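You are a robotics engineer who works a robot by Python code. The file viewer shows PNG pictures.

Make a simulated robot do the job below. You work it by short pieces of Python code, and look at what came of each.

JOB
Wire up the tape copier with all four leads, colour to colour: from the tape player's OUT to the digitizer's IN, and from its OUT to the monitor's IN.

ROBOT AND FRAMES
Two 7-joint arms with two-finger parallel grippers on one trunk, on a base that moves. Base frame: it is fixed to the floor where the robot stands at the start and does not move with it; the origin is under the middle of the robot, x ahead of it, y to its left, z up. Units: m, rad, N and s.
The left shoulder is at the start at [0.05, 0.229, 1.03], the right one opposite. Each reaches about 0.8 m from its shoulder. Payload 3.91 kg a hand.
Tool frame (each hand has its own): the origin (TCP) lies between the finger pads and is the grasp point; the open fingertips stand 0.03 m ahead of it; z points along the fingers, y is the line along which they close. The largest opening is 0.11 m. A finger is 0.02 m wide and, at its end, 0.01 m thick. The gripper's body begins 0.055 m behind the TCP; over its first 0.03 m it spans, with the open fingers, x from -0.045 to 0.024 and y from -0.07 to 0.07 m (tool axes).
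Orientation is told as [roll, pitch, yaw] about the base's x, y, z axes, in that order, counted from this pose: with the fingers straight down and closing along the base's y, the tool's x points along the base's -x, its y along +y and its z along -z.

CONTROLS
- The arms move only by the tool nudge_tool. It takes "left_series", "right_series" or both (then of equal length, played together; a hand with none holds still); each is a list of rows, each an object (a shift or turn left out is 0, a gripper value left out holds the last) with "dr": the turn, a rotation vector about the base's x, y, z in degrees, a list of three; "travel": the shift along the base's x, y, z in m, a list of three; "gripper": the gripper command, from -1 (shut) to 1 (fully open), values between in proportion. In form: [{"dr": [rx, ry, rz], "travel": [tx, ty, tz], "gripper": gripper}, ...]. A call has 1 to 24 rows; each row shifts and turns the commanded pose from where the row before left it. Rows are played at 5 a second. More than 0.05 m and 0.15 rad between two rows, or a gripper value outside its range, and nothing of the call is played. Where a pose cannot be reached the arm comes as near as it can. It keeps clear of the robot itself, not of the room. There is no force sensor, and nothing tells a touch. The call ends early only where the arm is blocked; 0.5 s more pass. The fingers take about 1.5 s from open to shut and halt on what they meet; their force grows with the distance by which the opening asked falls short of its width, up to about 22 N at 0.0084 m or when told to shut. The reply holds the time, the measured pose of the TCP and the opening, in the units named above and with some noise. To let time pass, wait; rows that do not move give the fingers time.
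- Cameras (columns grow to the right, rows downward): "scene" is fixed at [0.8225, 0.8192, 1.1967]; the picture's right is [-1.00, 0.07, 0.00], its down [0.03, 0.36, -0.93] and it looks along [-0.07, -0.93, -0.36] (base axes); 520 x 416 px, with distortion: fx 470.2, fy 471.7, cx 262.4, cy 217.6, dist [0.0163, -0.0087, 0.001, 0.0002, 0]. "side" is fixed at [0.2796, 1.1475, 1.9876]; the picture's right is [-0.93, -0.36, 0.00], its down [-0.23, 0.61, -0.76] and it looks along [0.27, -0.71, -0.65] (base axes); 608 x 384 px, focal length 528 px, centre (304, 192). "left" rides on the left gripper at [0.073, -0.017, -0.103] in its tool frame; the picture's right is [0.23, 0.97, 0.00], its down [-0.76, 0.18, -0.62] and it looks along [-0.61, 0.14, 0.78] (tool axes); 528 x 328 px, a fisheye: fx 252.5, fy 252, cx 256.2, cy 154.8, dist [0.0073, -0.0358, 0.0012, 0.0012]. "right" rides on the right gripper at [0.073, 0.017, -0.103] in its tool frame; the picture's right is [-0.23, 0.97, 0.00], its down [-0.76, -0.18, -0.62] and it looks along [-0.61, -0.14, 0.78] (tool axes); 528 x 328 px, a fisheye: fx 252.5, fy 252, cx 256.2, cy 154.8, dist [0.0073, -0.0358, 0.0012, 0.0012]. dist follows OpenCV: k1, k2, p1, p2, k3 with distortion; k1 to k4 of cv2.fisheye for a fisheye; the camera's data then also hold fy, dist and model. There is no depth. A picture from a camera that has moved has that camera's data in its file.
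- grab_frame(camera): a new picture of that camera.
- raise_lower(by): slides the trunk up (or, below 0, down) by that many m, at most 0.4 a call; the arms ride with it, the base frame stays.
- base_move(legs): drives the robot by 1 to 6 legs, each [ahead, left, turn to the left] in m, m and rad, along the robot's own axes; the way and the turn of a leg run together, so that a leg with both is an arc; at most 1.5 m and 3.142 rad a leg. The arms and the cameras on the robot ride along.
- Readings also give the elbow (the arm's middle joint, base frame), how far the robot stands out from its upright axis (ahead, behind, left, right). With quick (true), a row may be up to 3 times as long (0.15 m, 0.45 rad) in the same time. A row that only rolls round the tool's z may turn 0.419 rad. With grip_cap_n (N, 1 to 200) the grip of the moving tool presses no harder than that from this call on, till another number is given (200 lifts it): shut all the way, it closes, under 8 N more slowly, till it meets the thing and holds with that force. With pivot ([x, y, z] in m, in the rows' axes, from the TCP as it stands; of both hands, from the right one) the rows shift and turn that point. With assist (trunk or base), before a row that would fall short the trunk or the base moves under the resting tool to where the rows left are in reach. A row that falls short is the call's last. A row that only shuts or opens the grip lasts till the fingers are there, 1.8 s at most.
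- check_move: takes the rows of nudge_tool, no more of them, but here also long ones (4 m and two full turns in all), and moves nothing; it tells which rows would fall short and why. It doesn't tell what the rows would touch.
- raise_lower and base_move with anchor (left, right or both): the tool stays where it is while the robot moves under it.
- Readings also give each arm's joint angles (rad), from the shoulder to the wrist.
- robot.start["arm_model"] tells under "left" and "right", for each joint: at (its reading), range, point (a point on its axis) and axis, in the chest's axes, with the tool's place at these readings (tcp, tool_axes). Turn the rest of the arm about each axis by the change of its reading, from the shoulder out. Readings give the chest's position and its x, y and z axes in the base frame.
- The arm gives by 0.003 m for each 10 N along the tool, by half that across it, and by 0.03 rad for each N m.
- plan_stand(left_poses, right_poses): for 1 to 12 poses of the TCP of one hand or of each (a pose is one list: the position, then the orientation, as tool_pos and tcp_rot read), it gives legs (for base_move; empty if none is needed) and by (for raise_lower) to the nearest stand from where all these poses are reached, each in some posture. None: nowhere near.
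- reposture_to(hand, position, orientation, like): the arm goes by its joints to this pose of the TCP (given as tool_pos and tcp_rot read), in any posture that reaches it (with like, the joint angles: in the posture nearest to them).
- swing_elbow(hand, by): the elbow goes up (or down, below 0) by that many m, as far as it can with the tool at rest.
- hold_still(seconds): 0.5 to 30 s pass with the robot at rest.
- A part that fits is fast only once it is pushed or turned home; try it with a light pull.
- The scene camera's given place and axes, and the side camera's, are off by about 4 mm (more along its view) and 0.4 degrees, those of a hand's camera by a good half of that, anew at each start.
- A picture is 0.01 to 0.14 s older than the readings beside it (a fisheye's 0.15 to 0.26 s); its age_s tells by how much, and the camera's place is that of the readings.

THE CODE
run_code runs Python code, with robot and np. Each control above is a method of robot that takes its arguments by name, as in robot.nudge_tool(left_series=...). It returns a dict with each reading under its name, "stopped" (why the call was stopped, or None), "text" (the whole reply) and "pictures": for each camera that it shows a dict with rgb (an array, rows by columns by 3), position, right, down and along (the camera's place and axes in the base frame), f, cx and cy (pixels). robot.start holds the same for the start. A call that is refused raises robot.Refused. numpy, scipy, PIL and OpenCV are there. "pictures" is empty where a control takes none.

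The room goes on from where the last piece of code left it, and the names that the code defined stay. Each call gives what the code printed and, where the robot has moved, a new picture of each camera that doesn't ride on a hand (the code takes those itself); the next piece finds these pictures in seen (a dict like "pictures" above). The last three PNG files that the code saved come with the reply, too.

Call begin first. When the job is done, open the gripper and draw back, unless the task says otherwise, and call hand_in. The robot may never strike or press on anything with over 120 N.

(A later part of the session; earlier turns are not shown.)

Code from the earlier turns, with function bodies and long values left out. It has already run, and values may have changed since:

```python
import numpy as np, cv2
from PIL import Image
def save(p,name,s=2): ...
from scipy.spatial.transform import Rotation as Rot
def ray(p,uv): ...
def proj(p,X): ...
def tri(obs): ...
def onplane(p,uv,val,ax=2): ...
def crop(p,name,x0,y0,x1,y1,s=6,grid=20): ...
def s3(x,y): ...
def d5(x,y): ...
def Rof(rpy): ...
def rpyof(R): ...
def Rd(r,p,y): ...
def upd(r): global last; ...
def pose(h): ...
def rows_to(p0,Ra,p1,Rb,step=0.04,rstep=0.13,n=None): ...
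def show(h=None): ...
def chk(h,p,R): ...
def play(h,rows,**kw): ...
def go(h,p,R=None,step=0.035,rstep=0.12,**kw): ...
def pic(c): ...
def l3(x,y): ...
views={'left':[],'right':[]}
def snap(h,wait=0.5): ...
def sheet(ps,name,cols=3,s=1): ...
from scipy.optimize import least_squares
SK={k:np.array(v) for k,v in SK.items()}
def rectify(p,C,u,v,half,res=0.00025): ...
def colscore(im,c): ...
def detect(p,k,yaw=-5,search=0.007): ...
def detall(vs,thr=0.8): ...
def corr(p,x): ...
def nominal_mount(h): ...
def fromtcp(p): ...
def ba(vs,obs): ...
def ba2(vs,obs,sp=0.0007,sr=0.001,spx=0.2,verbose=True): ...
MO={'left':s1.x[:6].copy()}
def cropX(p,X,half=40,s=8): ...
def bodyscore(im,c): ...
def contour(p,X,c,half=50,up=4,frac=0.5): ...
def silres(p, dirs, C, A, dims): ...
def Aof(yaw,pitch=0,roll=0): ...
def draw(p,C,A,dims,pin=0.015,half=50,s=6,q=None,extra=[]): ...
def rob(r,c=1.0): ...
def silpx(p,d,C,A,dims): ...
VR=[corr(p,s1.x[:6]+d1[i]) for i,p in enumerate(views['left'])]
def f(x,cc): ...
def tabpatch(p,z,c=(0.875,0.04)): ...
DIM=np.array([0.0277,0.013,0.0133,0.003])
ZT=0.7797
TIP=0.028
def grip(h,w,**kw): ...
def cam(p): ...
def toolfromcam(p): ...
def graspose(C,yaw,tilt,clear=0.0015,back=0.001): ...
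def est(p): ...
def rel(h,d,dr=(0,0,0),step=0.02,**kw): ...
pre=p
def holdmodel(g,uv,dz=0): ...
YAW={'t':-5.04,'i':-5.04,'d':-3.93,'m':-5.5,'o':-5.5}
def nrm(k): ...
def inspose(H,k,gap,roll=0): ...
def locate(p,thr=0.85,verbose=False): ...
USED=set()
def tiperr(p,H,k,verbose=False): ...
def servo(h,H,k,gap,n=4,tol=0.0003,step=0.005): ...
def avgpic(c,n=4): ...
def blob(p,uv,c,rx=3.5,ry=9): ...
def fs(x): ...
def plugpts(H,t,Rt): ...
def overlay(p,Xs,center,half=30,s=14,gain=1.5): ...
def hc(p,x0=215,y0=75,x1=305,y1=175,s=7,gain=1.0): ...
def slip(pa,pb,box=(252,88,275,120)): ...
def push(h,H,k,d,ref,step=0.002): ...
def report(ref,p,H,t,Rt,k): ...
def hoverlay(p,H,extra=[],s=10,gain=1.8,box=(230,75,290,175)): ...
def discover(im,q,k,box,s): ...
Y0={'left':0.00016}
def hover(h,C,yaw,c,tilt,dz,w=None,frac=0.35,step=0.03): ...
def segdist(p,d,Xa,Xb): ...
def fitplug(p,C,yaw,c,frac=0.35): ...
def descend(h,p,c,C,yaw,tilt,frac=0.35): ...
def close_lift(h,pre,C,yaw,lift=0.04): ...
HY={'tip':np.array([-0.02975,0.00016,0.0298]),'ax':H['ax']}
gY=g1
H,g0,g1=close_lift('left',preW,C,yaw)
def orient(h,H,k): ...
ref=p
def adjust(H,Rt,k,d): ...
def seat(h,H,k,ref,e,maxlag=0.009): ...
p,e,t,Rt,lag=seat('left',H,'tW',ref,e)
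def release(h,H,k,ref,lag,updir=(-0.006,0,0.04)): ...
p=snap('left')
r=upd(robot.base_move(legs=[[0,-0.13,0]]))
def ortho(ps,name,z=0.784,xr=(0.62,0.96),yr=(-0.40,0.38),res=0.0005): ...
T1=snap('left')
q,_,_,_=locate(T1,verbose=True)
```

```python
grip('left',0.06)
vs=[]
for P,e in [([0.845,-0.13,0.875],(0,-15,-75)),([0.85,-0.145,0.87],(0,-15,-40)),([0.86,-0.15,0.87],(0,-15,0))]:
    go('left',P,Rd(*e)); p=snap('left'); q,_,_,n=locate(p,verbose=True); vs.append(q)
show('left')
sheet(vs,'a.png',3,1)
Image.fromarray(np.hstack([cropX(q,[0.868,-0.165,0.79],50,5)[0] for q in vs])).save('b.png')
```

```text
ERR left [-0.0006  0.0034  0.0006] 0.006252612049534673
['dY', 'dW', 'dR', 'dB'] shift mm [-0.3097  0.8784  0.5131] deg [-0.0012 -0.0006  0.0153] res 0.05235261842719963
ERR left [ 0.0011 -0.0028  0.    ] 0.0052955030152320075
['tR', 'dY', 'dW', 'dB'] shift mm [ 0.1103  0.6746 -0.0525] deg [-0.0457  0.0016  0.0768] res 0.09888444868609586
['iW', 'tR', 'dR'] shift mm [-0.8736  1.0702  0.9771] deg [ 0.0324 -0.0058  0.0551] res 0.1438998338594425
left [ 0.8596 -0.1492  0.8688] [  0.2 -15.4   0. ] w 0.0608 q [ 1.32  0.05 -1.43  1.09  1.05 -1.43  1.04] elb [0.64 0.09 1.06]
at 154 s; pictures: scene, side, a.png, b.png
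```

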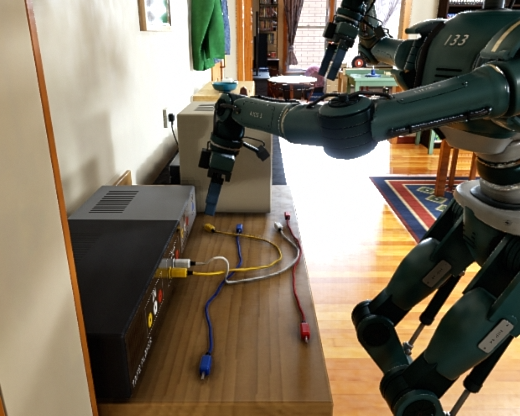

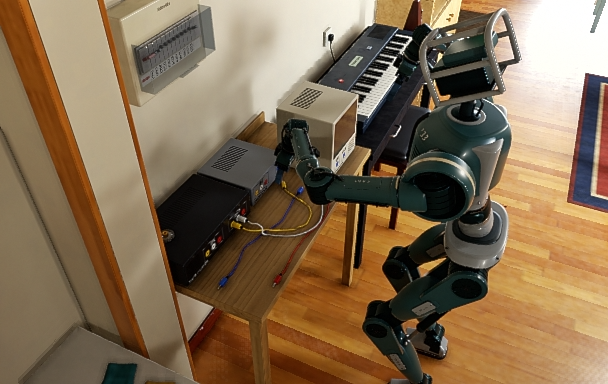

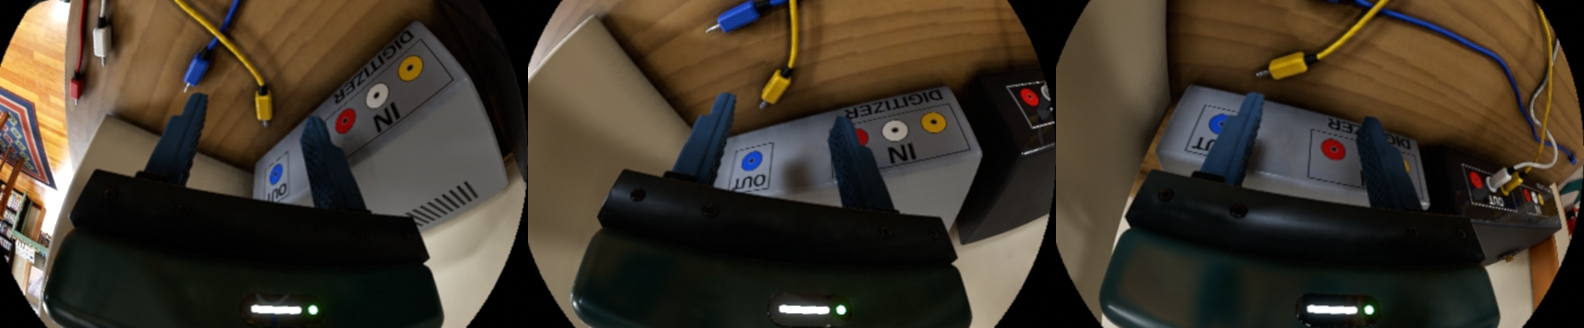

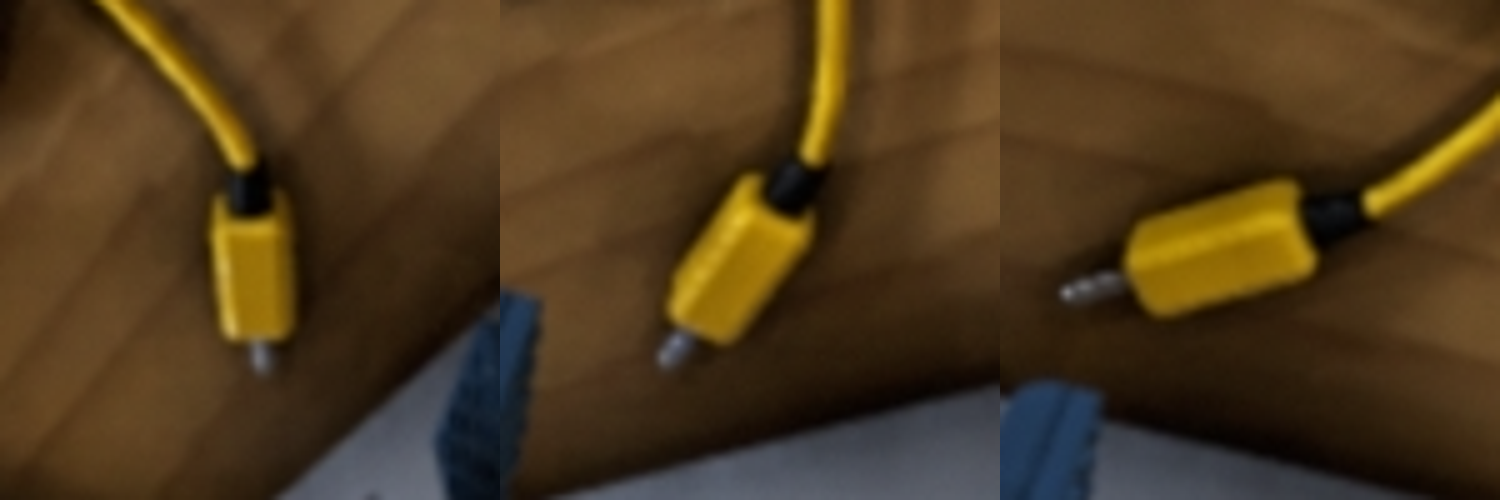

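```python
def fit6(vs,C,yaw,c,frac=0.35):
    D=[]
    for p in vs:
        q=contour(p,C,c,frac=frac); D.append((p,q,ray(p,q)))
    x=np.array([*C,yaw,0,0])
    for cc in (4,2,1,0.4):
        a=Aof(*x[3:])[:,0]; Cc=x[:3].copy()
        K=[(segdist(p,d,Cc-0.013*a,Cc-0.03*a)>0.0062)&(segdist(p,d,Cc+0.014*a,Cc+0.03*a)>0.0032) for p,q,d in D]
        s=least_squares(lambda x:np.concatenate([rob(silpx(p,d[k],x[:3],Aof(*x[3:]),DIM),cc) for (p,q,d),k in zip(D,K)]+[x[5:]*1.0]),x,x_scale=[0.001]*3+[0.05]*3); x=s.x
    print('C',x[:3],'yaw,pitch(down+),roll',np.degrees(x[3:]).round(1),'res',np.median(np.abs(s.fun)).round(2))
    return x,np.hstack([draw(p,x[:3],Aof(*x[3:]),DIM,pin=0.014,q=q[k],half=45,s=5) for (p,q,d),k in zip(D,K)])
x,im=fit6(vs,np.array([0.868,-0.165,0.788]),np.radians(-60),'Y'); Image.fromarray(im).save('a.png')
```

```text
C [ 0.8699 -0.1699  0.7866] yaw,pitch(down+),roll [-58.    1.    0.5] res 0.14
at 154 s; pictures: a.png
```

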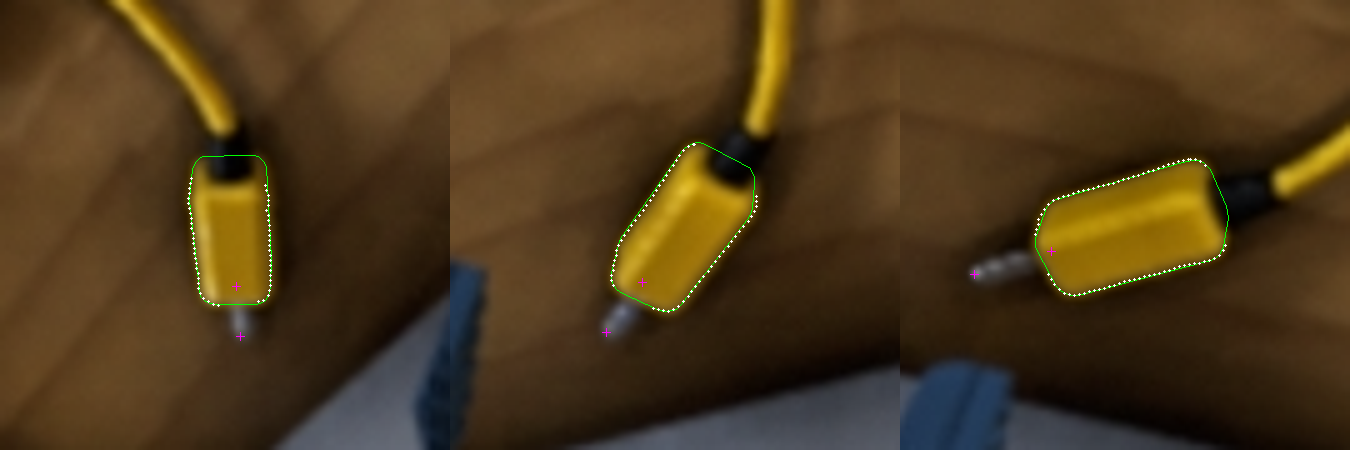

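```python
def panel(p,k,ur,zr,res=0.0004):
    A=Aof(np.radians(YAW[k[0]])); us=np.arange(ur[1],ur[0],-res); zs=np.arange(zr[1],zr[0],-res)
    X=SK[k]+0.001*A[:,0]+us[None,:,None]*A[:,1]+(zs[:,None,None]-SK[k][2])*A[:,2]
    uv=proj(p,X.reshape(-1,3)).reshape(len(zs),len(us),2).astype(np.float32)
    im=cv2.remap(p['rgb'],uv[...,0],uv[...,1],cv2.INTER_CUBIC)
    for z in np.arange(np.ceil(zr[0]*100)/100,zr[1],0.01):
        j=int((zr[1]-z)/res); cv2.line(im,(0,j),(im.shape[1],j),(0,120,0)) if abs(z-0.86)<1e-6 else cv2.line(im,(0,j),(12,j),(0,255,0)); cv2.putText(im,'%.2f'%z,(14,j+4),0,0.4,(0,255,0))
    for u in np.arange(np.ceil(ur[0]*50)/50,ur[1],0.02):
        i=int((ur[1]-u)/res); cv2.line(im,(i,0),(i,12),(0,255,0)); cv2.putText(im,'%.2f'%u,(i-14,25),0,0.35,(0,255,0))
    return im
Image.fromarray(np.vstack([panel(v,'dB',(-0.08,0.33),(0.77,0.90)) for v in (vs[0],vs[1],VR[4])])).save('a.png')
qT,_,_,_=locate(T1)
print('monitor side on table',onplane(qT,s3(270,138),ZT),onplane(qT,s3(290,400),ZT))
# gripper housing corners from the hand picture
for w,p in (('open',views['left'][0]),('0.04',pre)):
    c=cam(p); t,Rt=toolfromcam(p)
    for uv in [(96,169),(414,215),(71,216),(428,260),(78,160),(59,200)]:
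        d=Rt.T@ray(c,uv); o=Rt.T@(c['position']-t); print(uv,o+d*(-0.055-o[2])/d[2],o+d*(0.024-o[0])/d[0])
    break
```

```text
monitor side on table [ 0.726  -0.2656  0.7797] [ 0.881  -0.2825  0.7797]
(96, 169) [ 0.0207 -0.0547 -0.055 ] [ 0.024  -0.0525 -0.0579]
(414, 215) [ 0.0219  0.0565 -0.055 ] [ 0.024   0.0536 -0.0569]
(71, 216) [-0.0125 -0.0768 -0.055 ] [ 0.024  -0.052  -0.0753]
(428, 260) [-0.0163  0.105  -0.055 ] [ 0.024   0.0509 -0.0765]
(78, 160) [ 0.0228 -0.0613 -0.055 ] [ 0.024  -0.0603 -0.0561]
(59, 200) [-0.0031 -0.0797 -0.055 ] [ 0.024  -0.0582 -0.0719]
at 154 s; pictures: a.png
```

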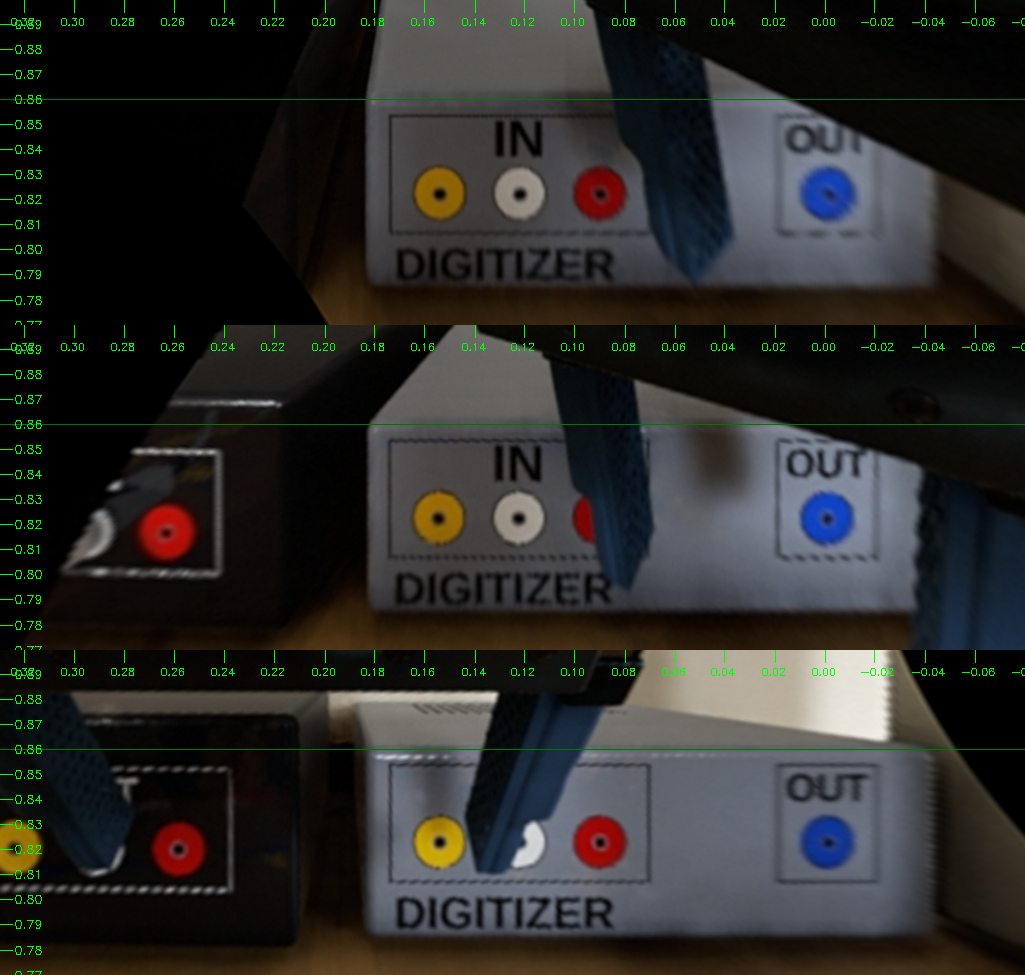

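```python
ZA=0.7868
def approach(h,C,yaw,c,tilt,w=0.036,frac=0.35,h0=0.045):
    P,R=graspose(C,yaw,tilt)
    go(h,P+[0,0,h0],R,step=0.025,rstep=0.1); grip(h,w)
    for dz in (0.016,0.0,None):
        p=snap(h); q,t,Rt,n=locate(p)
        C,y2,cq,e=fitplug(q,C,yaw,c,frac)
        print('n',n,'plug',C,np.degrees(y2).round(1),'tool',t,'reading z',p['tcp'][2],toolfromcam(p)[0][2].round(4),'in tool',Rt.T@(C-t))
        if dz is None: break
        yaw=0.6*yaw+0.4*y2
        P,R=graspose(C,yaw,tilt); d=P+[0,0,dz]-t
        if n<2: d[2]=P[2]+dz-est(p)[2]
        dr=np.degrees(Rot.from_matrix(R@Rt.T).as_rotvec())
        if dz==0: rel(h,[d[0],d[1],d[2]*0.2],dr); rel(h,[0,0,d[2]*0.8],step=0.006)
        else: rel(h,d,dr,step=0.01)
    Image.fromarray(draw(q,C,Aof(y2),DIM,pin=0.014,q=cq,half=60,s=6)).save('b.png'); save(p,'l.png',2)
    return p,C,y2
pre,C,yaw=approach('left',np.array([0.8699,-0.1699,ZA]),np.radians(-58),'Y',10)
```

```text
n 4 plug [ 0.8699 -0.1699  0.7868] -58.2 tool [ 0.868  -0.1634  0.8572] reading z 0.858 0.8576 in tool [ 0.0057 -0.0018  0.0704]
n 3 plug [ 0.8697 -0.1697  0.7868] -58.9 tool [ 0.8661 -0.1664  0.8279] reading z 0.8285 0.8278 in tool [0.0025 0.0013 0.0413]
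n 3 plug [ 0.8699 -0.1697  0.7868] -57.5 tool [ 0.8672 -0.1643  0.8129] reading z 0.8136 0.8132 in tool [-0.0014 -0.0006  0.0267]
at 161 s; pictures: scene, side, b.png, l.png
```

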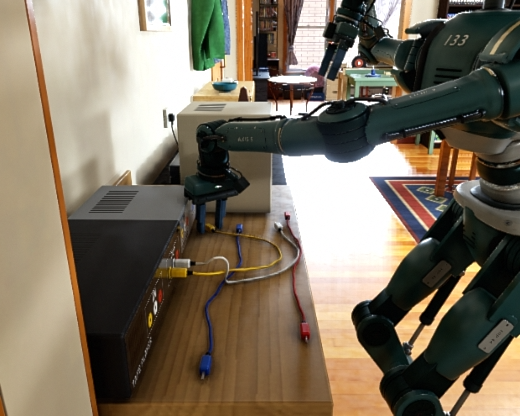

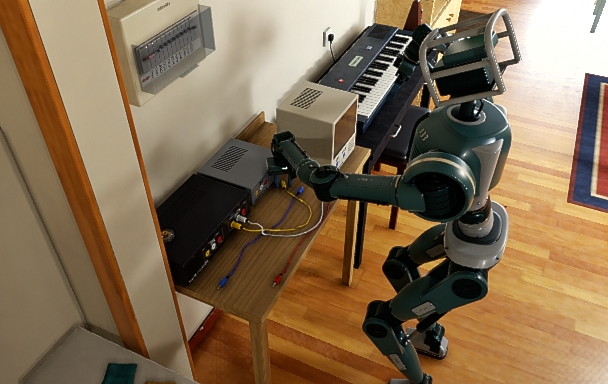

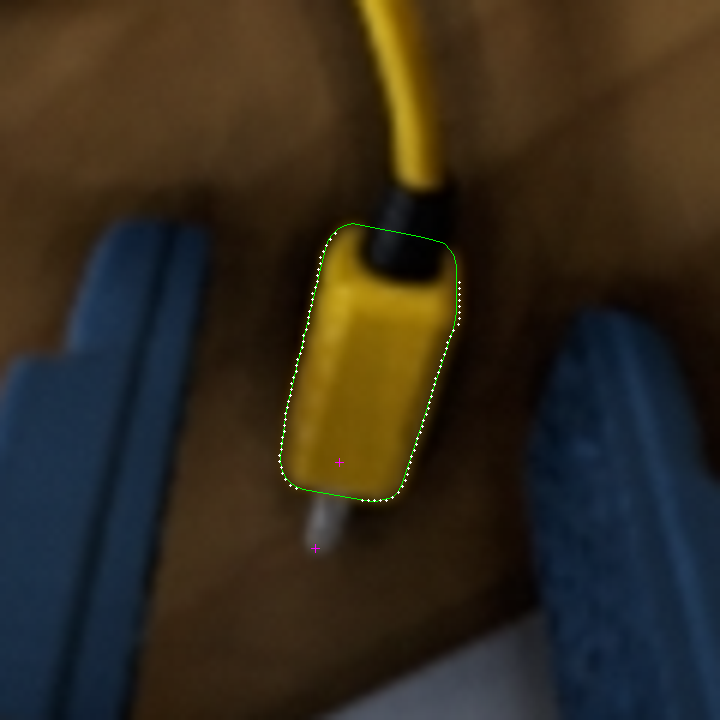

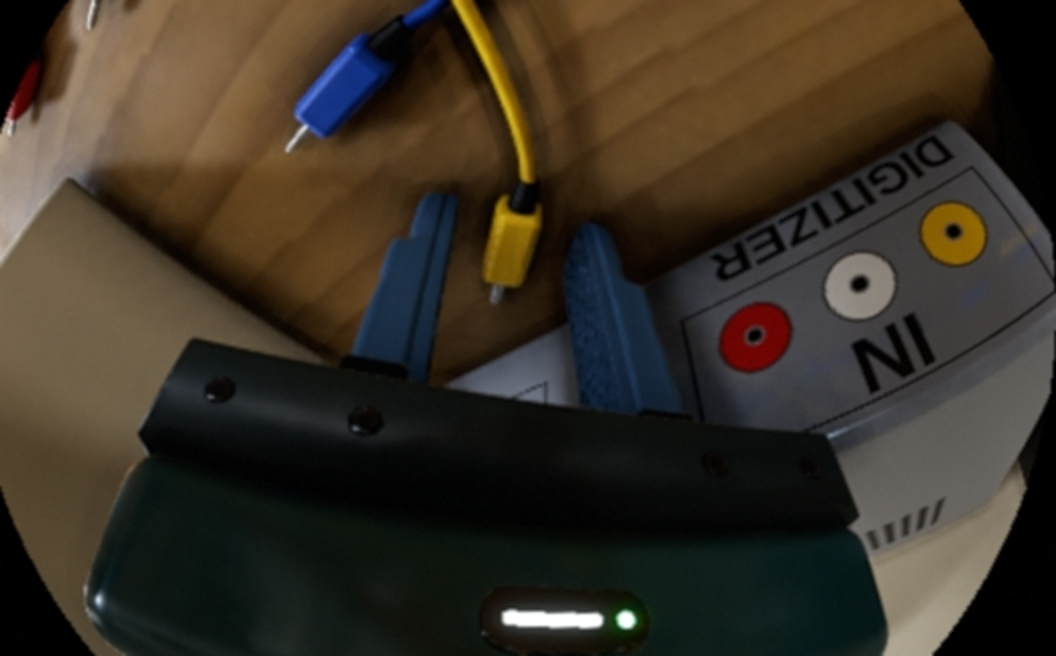

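```python
def close_lift(h,pre,C,yaw,lift=0.04):
    q,t,Rt,n=locate(pre)
    zoff=0 if n>=2 else est(pre)[2]-t[2]
    X=onplane(q,proj(q,C+TIP*Aof(yaw)[:,0]),ZA-zoff)
    ax=np.cross(Rt[:,1],[0,0,1.]); ax/=np.linalg.norm(ax)
    if ax@Rt[:,0]>0: ax=-ax
    tip=Rt.T@(X-t); tip[1]=Y0[h]; H={'tip':tip,'ax':Rt.T@ax}
    grip(h,0.0); g0=snap(h)
    rel(h,[0,0,lift],step=0.01); g1=snap(h)
    print(H,'w',g0['w'],g1['w'],'slip',slip(g0,g1))
    return H,g0,g1
H,g0,g1=close_lift('left',pre,C,yaw,0.037)
Image.fromarray(np.hstack([hoverlay(gY,HY,s=8,gain=1.4),hoverlay(g0,H,s=8,gain=1.4),hoverlay(g1,H,s=8,gain=1.4)])).save('b.png')
P,R=inspose(H,'dY',0.02); print(P,np.degrees(rpyof(R)))
go('left',P,R,step=0.015,rstep=0.09)
orient('left',H,'dY')
p,q,t,Rt=servo('left',H,'dY',0.005,n=3,tol=0.0005); ref=p
def side(H,t,Rt,k,name='a.png'):
    sc=corr(avgpic('scene',6),MO['scene'])
    o=overlay(sc,plugpts(H,t,Rt)+[SK[k]],t+Rt@(H['tip']-0.02*H['ax']),half=20,s=22,gain=1.6)
    Image.fromarray(o).save(name); return sc
sc=side(H,t,Rt,'dY'); print(slip(g1,p)); save(p,'l.png',2)
```

```text
{'tip': array([-0.0289,  0.0002,  0.0316]), 'ax': array([-0.9849,  0.    ,  0.1731])} w 0.012 0.012 slip (np.float64(-0.4), np.float64(-0.4), 0.87)
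[ 0.8649 -0.0539  0.8496] [ 0.     -9.9658 -3.93  ]
tip (in,left,up) mm [-22.95   0.15  -0.77] axis yaw/pitch deg [ 0.07 -0.08] n 6
['iY', 'iW', 'iR', 'tR', 'dR', 'dB'] shift mm [-1.6246  0.2568  0.4237] deg [0.0089 0.0074 0.0321] res 0.09745284329027445
tip (in,left,up) mm [-22.85  -0.01  -0.59] axis yaw/pitch deg [ 0.   -0.06] n 6
tip (in,left,up) mm [-5.5   0.55 -1.89] axis yaw/pitch deg [ 0.  -0.1] n 5
tip (in,left,up) mm [-4.2   0.09  0.11] axis yaw/pitch deg [ 0.01 -0.1 ] n 5
(np.float64(-0.4), np.float64(0.0), 0.87)
at 170 s; pictures: scene, side, b.png, a.png, l.png
```

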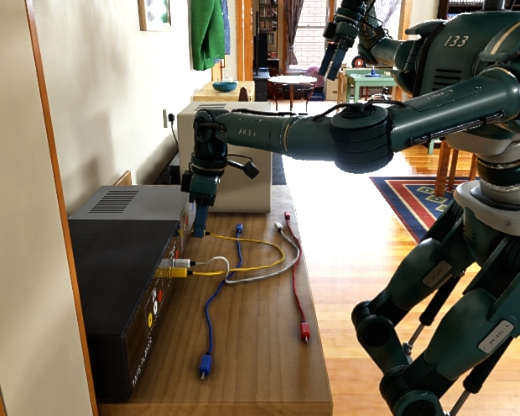

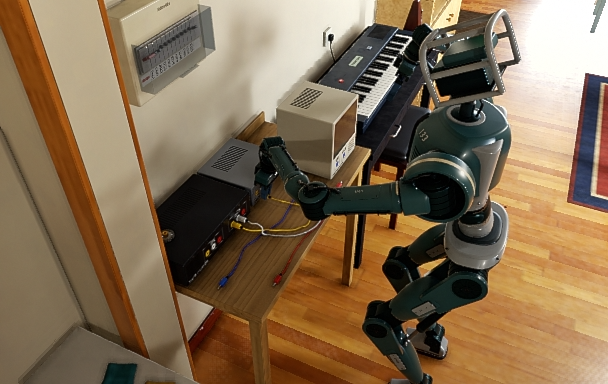

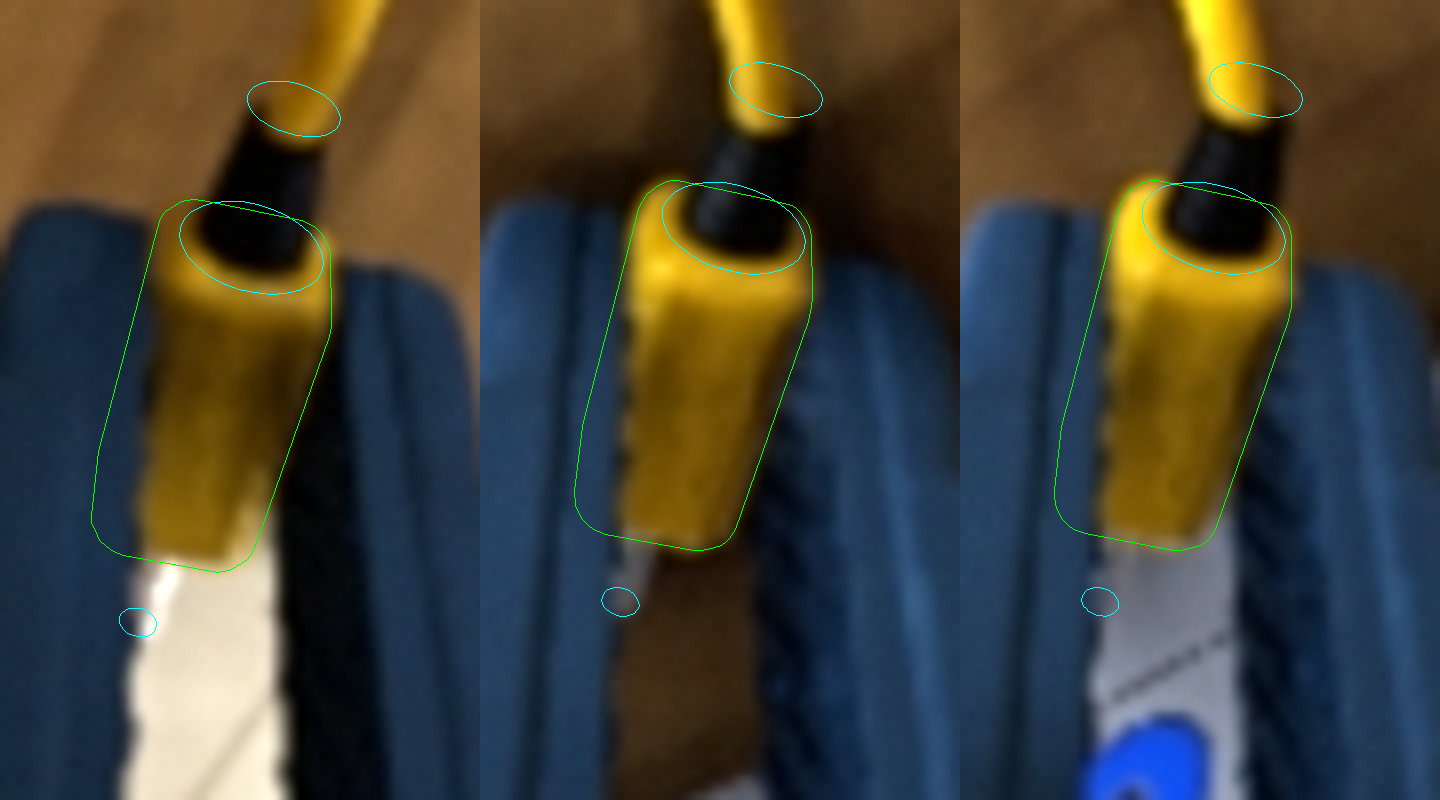

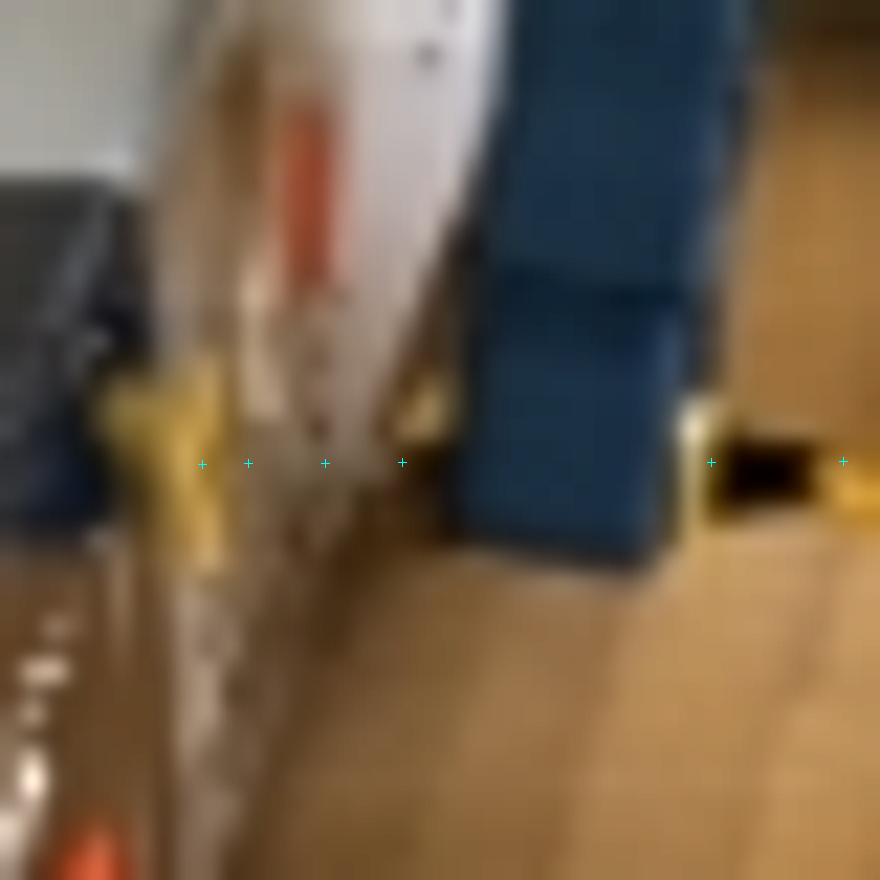

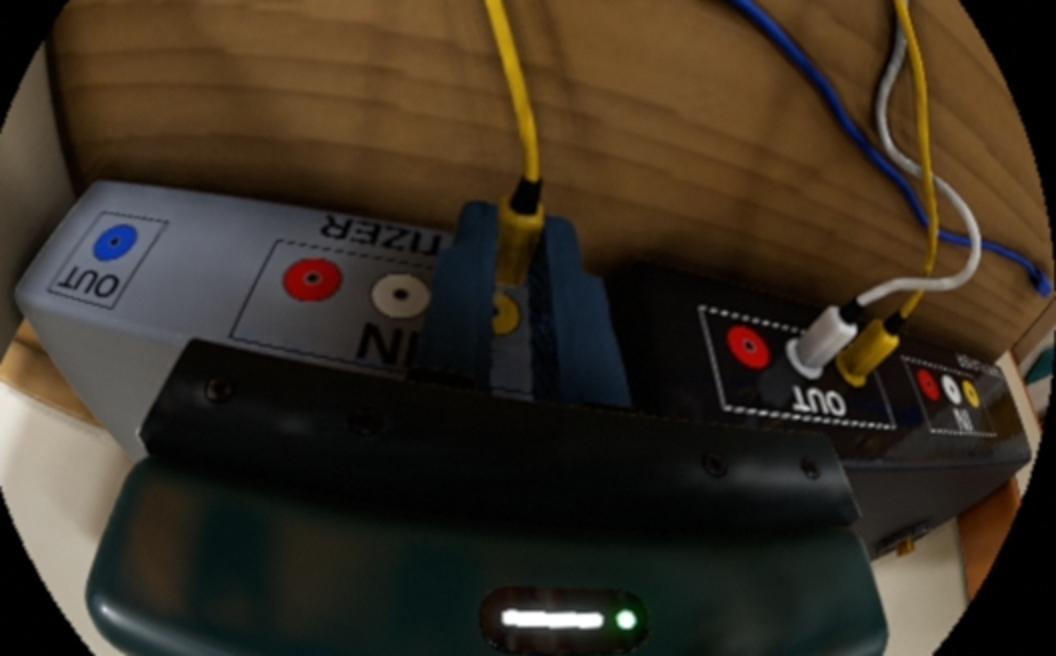

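```python
def enter(h,H,k,p,ref,zb=0.0003):
    e,_,_,_,_=tiperr(p,H,k)
    p,e,t,Rt=push(h,H,k,[-0.0012-e[0],-e[1]*0.7,-e[2]*0.7+zb],ref)
    p,e,t,Rt=push(h,H,k,[0.002-e[0],-e[1]*0.6,-e[2]*0.6+zb],ref)
    p,e,t,Rt=push(h,H,k,[0.003,0,0],ref)
    return p,e,t,Rt
p,e,t,Rt=enter('left',H,'dY',p,ref,0.0005)
if e[0]>0.0035 and abs(slip(ref,p)[1])<0.5:
    p,e,t,Rt,lag=seat('left',H,'dY',ref,e)
locate(p,verbose=True)
report(ref,p,H,t,Rt,'dY')
```

```text
tip (in,left,up) mm [-4.2   0.09  0.11] axis yaw/pitch deg [ 0.01 -0.1 ] n 5
tip (in,left,up) mm [-0.84  0.08  0.8 ] axis yaw/pitch deg [-0.01  0.03] n 5
   slip px (np.float64(0.0), np.float64(0.0), 1.0) w 0.012
tip (in,left,up) mm [1.47 0.44 1.1 ] axis yaw/pitch deg [ 0.01 -0.18] n 5
   slip px (np.float64(0.0), np.float64(0.0), 1.0) w 0.012
tip (in,left,up) mm [3.53 0.17 0.75] axis yaw/pitch deg [ 0.09 -0.31] n 5
   slip px (np.float64(0.0), np.float64(0.0), 1.0) w 0.012
tip (in,left,up) mm [6.04 0.15 0.78] axis yaw/pitch deg [ 0.02 -0.4 ] n 5
   slip px (np.float64(-0.2), np.float64(0.0), 0.99) w 0.012
tip (in,left,up) mm [8.1  0.13 0.78] axis yaw/pitch deg [-0.01 -0.5 ] n 5
   slip px (np.float64(0.0), np.float64(0.0), 0.99) w 0.012
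tip (in,left,up) mm [9.46 0.13 0.75] axis yaw/pitch deg [ 0.05 -0.78] n 5
   slip px (np.float64(0.0), np.float64(0.0), 0.99) w 0.012
tip (in,left,up) mm [12.43  0.07  0.72] axis yaw/pitch deg [ 0.03 -0.59] n 5
   slip px (np.float64(-0.2), np.float64(0.0), 0.98) w 0.012
tip (in,left,up) mm [13.59  0.12  0.72] axis yaw/pitch deg [ 0.1  -0.87] n 5
   slip px (np.float64(0.0), np.float64(0.0), 0.98) w 0.012
tip (in,left,up) mm [13.6   0.08  0.7 ] axis yaw/pitch deg [ 0.05 -1.04] n 5
   slip px (np.float64(-0.2), np.float64(0.0), 0.98) w 0.012
seated, lag 0.004932132503366132
['iW', 'iR', 'tR', 'dR', 'dB'] shift mm [-1.0904 -0.354  -0.326 ] deg [ 0.0596  0.006  -0.0294] res 0.06585876372647802
at 181 s; pictures: scene, side, a.png
```

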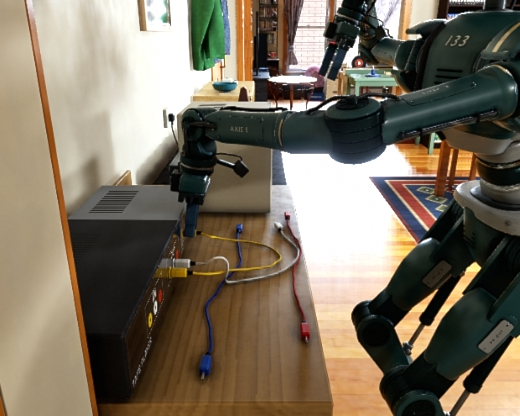

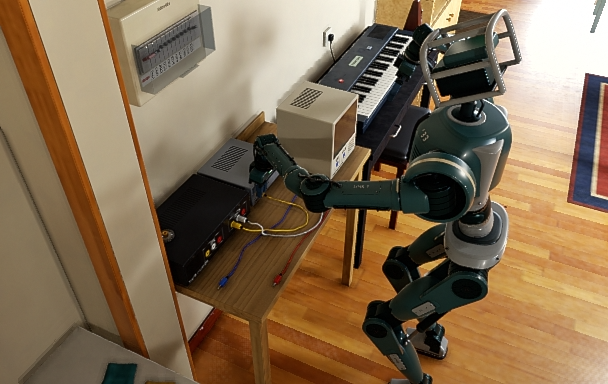

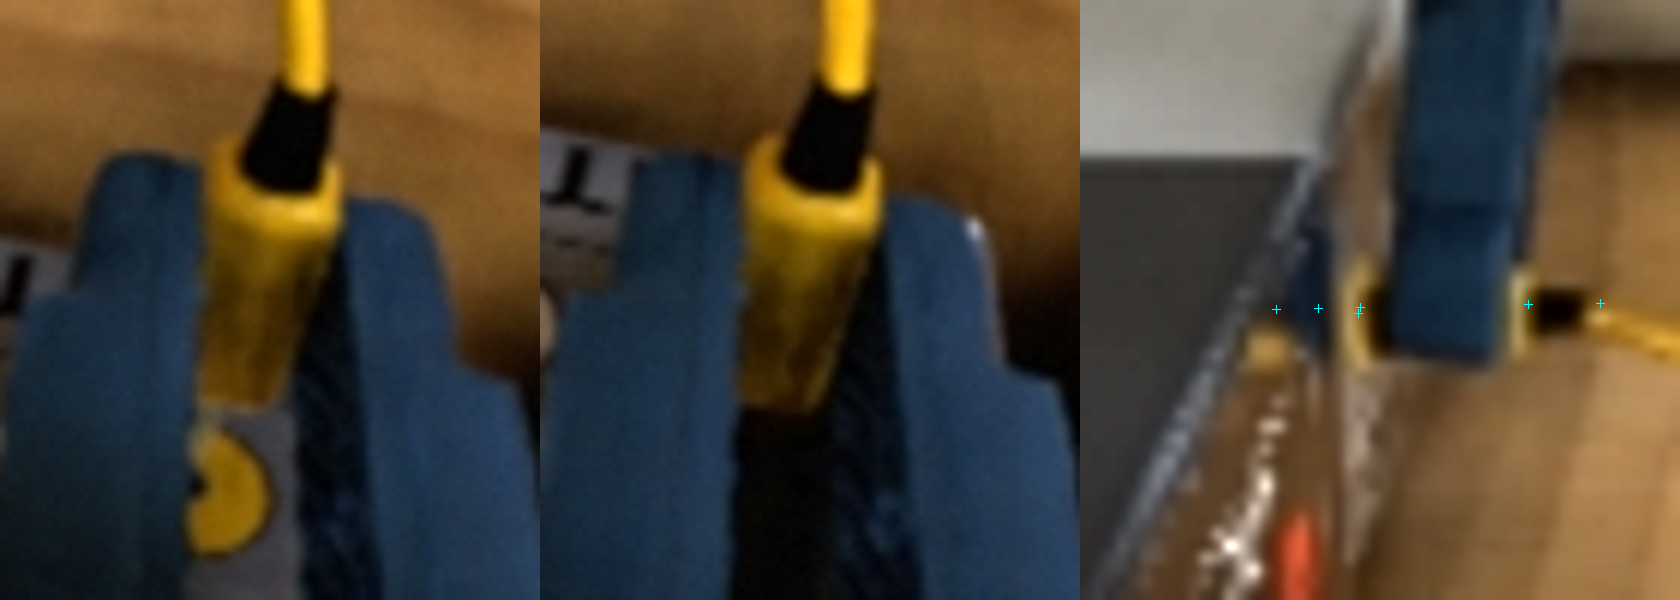

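```python
p=release('left',H,'dY',ref,lag+0.0005)
go('left',[0.80,-0.10,0.92],Rd(0,-10,-20)); grip('left',0.06)
vs=[]
for P,e in [([0.72,-0.15,0.875],(0,-10,-20)),([0.72,-0.15,0.865],(0,-10,-75))]:
    go('left',P,Rd(*e)); p=snap('left'); q,_,_,n=locate(p,verbose=True); vs.append(q)
show('left')
sheet(vs,'l.png',2,1)
x,im=fit6(vs,np.array([0.714,-0.168,0.787]),np.radians(-80),'W',0.45); Image.fromarray(im).save('b.png')
```

```text
tip (in,left,up) mm [13.68 -0.02  0.68] axis yaw/pitch deg [ 0.05 -0.78] n 5
   slip px (np.float64(-0.2), np.float64(0.0), 0.98) w 0.012
tip (in,left,up) mm [15.69 -0.08  2.  ] axis yaw/pitch deg [ 0.   -0.21] n 4
ERR left [ 0.0001 -0.0032  0.0008] 0.003870271221930784
['iY', 'iW', 'iR', 'tR', 'mB'] shift mm [-2.1406 -0.3234  0.8472] deg [ 0.0055 -0.0176 -0.1137] res 0.1668877882718966
['dW', 'dR'] shift mm [0.6528 1.7453 0.2435] deg [ 0.0113 -0.008   0.0262] res 0.04320250621068887
left [ 0.7186 -0.149   0.8637] [ -0.1 -10.3 -74.9] w 0.0599 q [ 1.3   0.3  -1.51  1.66  1.31 -1.39  0.04] elb [0.63 0.17 1.06]
C [ 0.7149 -0.1685  0.7825] yaw,pitch(down+),roll [-80.9  -2.1   1.2] res 0.12
at 192 s; pictures: scene, side, a.png, l.png, b.png
```

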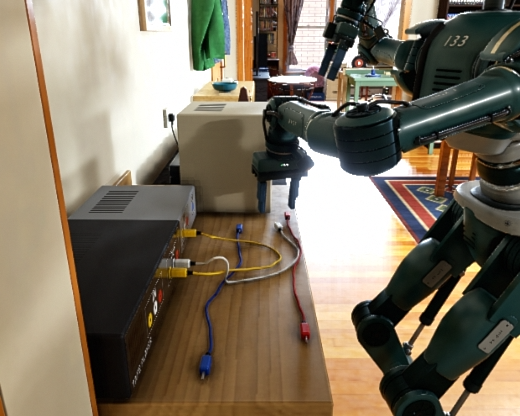

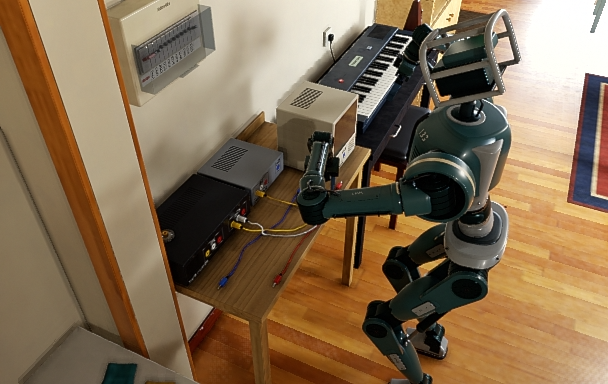

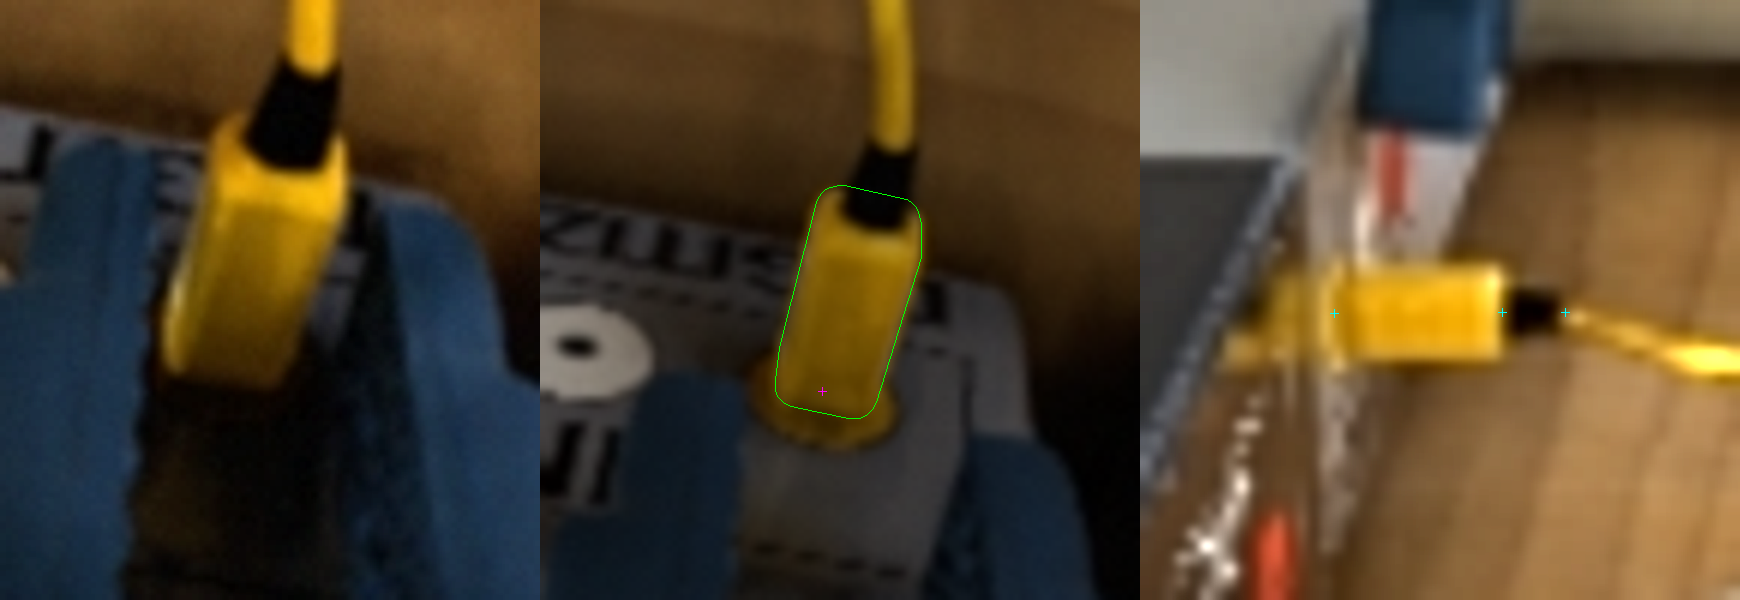

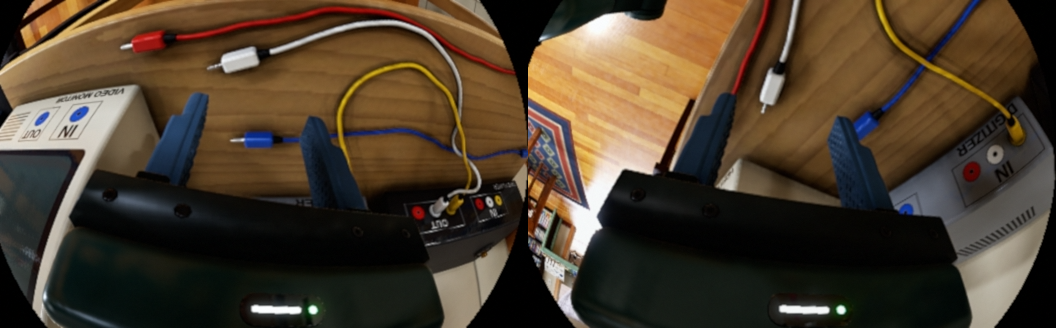

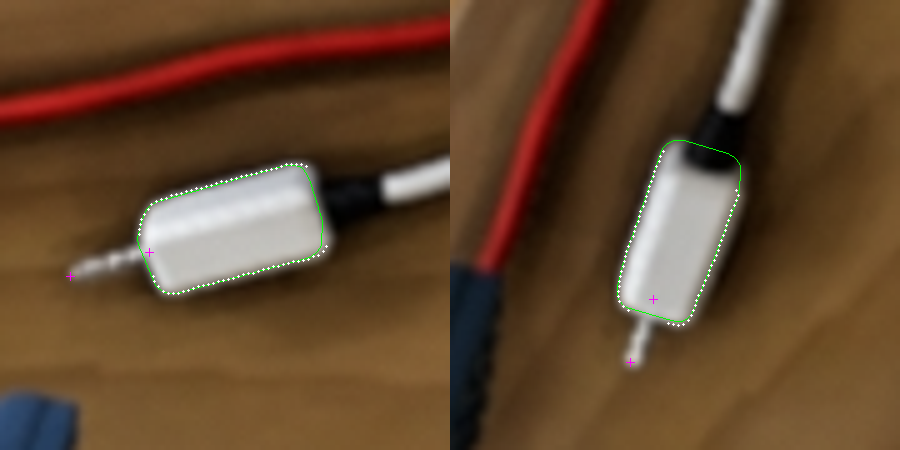

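```python
USED|={'mB','oB'}
pre,C,yaw=approach('left',np.array([0.7145,-0.167,ZA]),np.radians(-81),'W',10,w=0.027,frac=0.45)
```

```text
n 3 plug [ 0.7144 -0.1654  0.7868] -79.3 tool [ 0.7145 -0.159   0.8561] reading z 0.8559 0.8553 in tool [ 0.0055 -0.0013  0.0693]
n 2 plug [ 0.7149 -0.1663  0.7868] -80.2 tool [ 0.7132 -0.1604  0.8283] reading z 0.8283 0.8282 in tool [0.0012 0.0007 0.042 ]
n 2 plug [ 0.7145 -0.1659  0.7868] -80.4 tool [ 0.7141 -0.1614  0.8133] reading z 0.8135 0.8136 in tool [ 0.0001 -0.0003  0.0269]
at 198 s; pictures: scene, side, b.png, l.png
```

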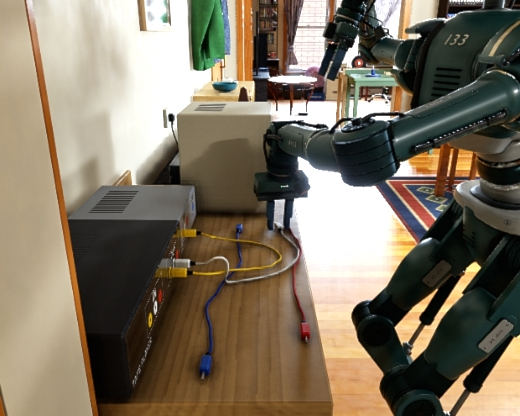

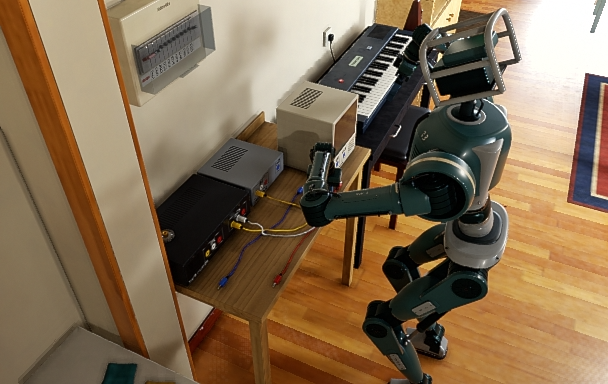

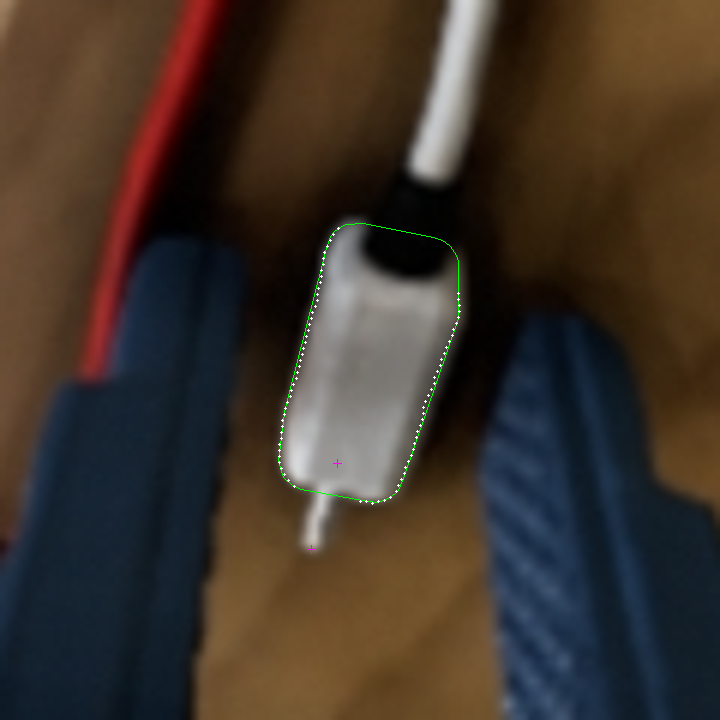

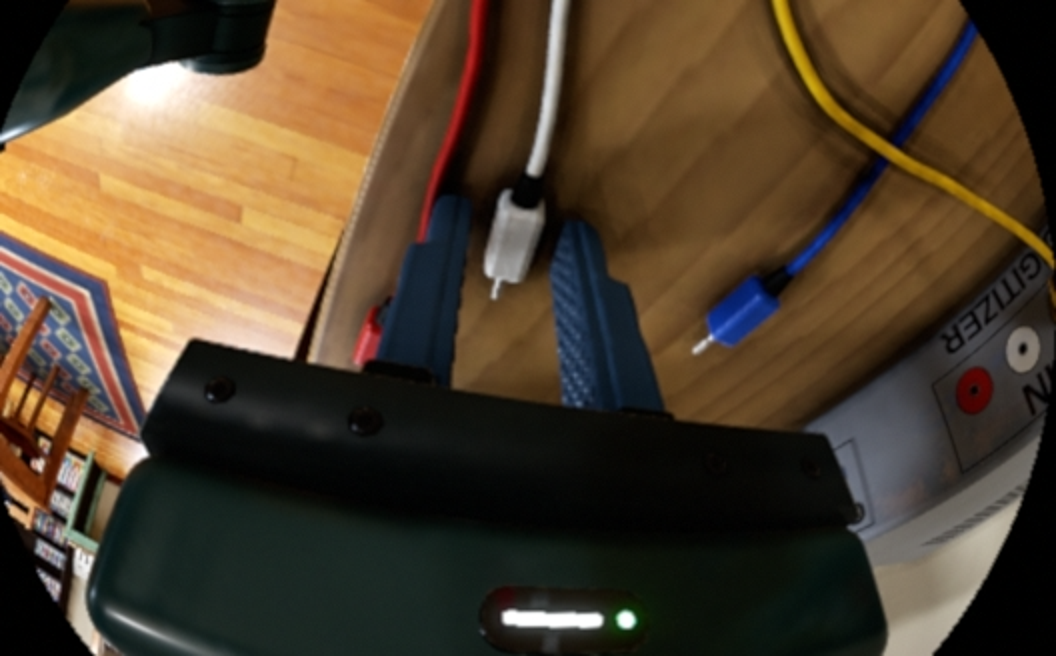

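```python
rel('left',[0,0.0012,-0.0009]); pre=snap('left'); q,t,Rt,n=locate(pre); C,yaw,_,_=fitplug(q,C,yaw,'W',0.45); print(n,t,Rt.T@(C-t))
H,g0,g1=close_lift('left',pre,C,yaw,0.045)
Image.fromarray(np.hstack([hoverlay(g0,H,s=8,gain=1.2),hoverlay(g1,H,s=8,gain=1.2)])).save('b.png')
P,R=inspose(H,'dW',0.025); print(P,np.degrees(rpyof(R)))
go('left',[0.80,-0.15,0.86],Rd(0,-10,-35),step=0.015,rstep=0.09)
go('left',P+[0,-0.01,0.004],R,step=0.015,rstep=0.09)
go('left',P,R,step=0.01)
orient('left',H,'dW')
p,q,t,Rt=servo('left',H,'dW',0.005,n=3,tol=0.0005); ref=p
sc=side(H,t,Rt,'dW'); print(slip(g1,p)); save(p,'l.png',2)
```

```text
2 [ 0.7139 -0.1598  0.8119] [-0.0019  0.      0.0258]
{'tip': array([-0.0294,  0.0002,  0.0307]), 'ax': array([-0.985 , -0.    ,  0.1724])} w 0.012 0.012 slip (np.float64(-0.6), np.float64(0.0), 0.72)
[ 0.8575 -0.0853  0.8486] [ 0.     -9.9252 -3.93  ]
tip (in,left,up) mm [-25.59   0.56   0.81] axis yaw/pitch deg [-0.07 -0.04] n 5
['iW', 'iR', 'tR', 'dR', 'dB'] shift mm [-0.7546  0.0975  0.2362] deg [ 0.0723 -0.0008  0.0156] res 0.0808643701331281
tip (in,left,up) mm [-25.57   0.54   0.84] axis yaw/pitch deg [-0.06 -0.03] n 5
tip (in,left,up) mm [-4.    0.66 -0.04] axis yaw/pitch deg [-0.05 -0.04] n 5
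tip (in,left,up) mm [-5.15 -0.12 -0.29] axis yaw/pitch deg [-0.03 -0.03] n 5
(np.float64(0.2), np.float64(0.0), 0.93)
at 211 s; pictures: scene, side, b.png, a.png, l.png
```

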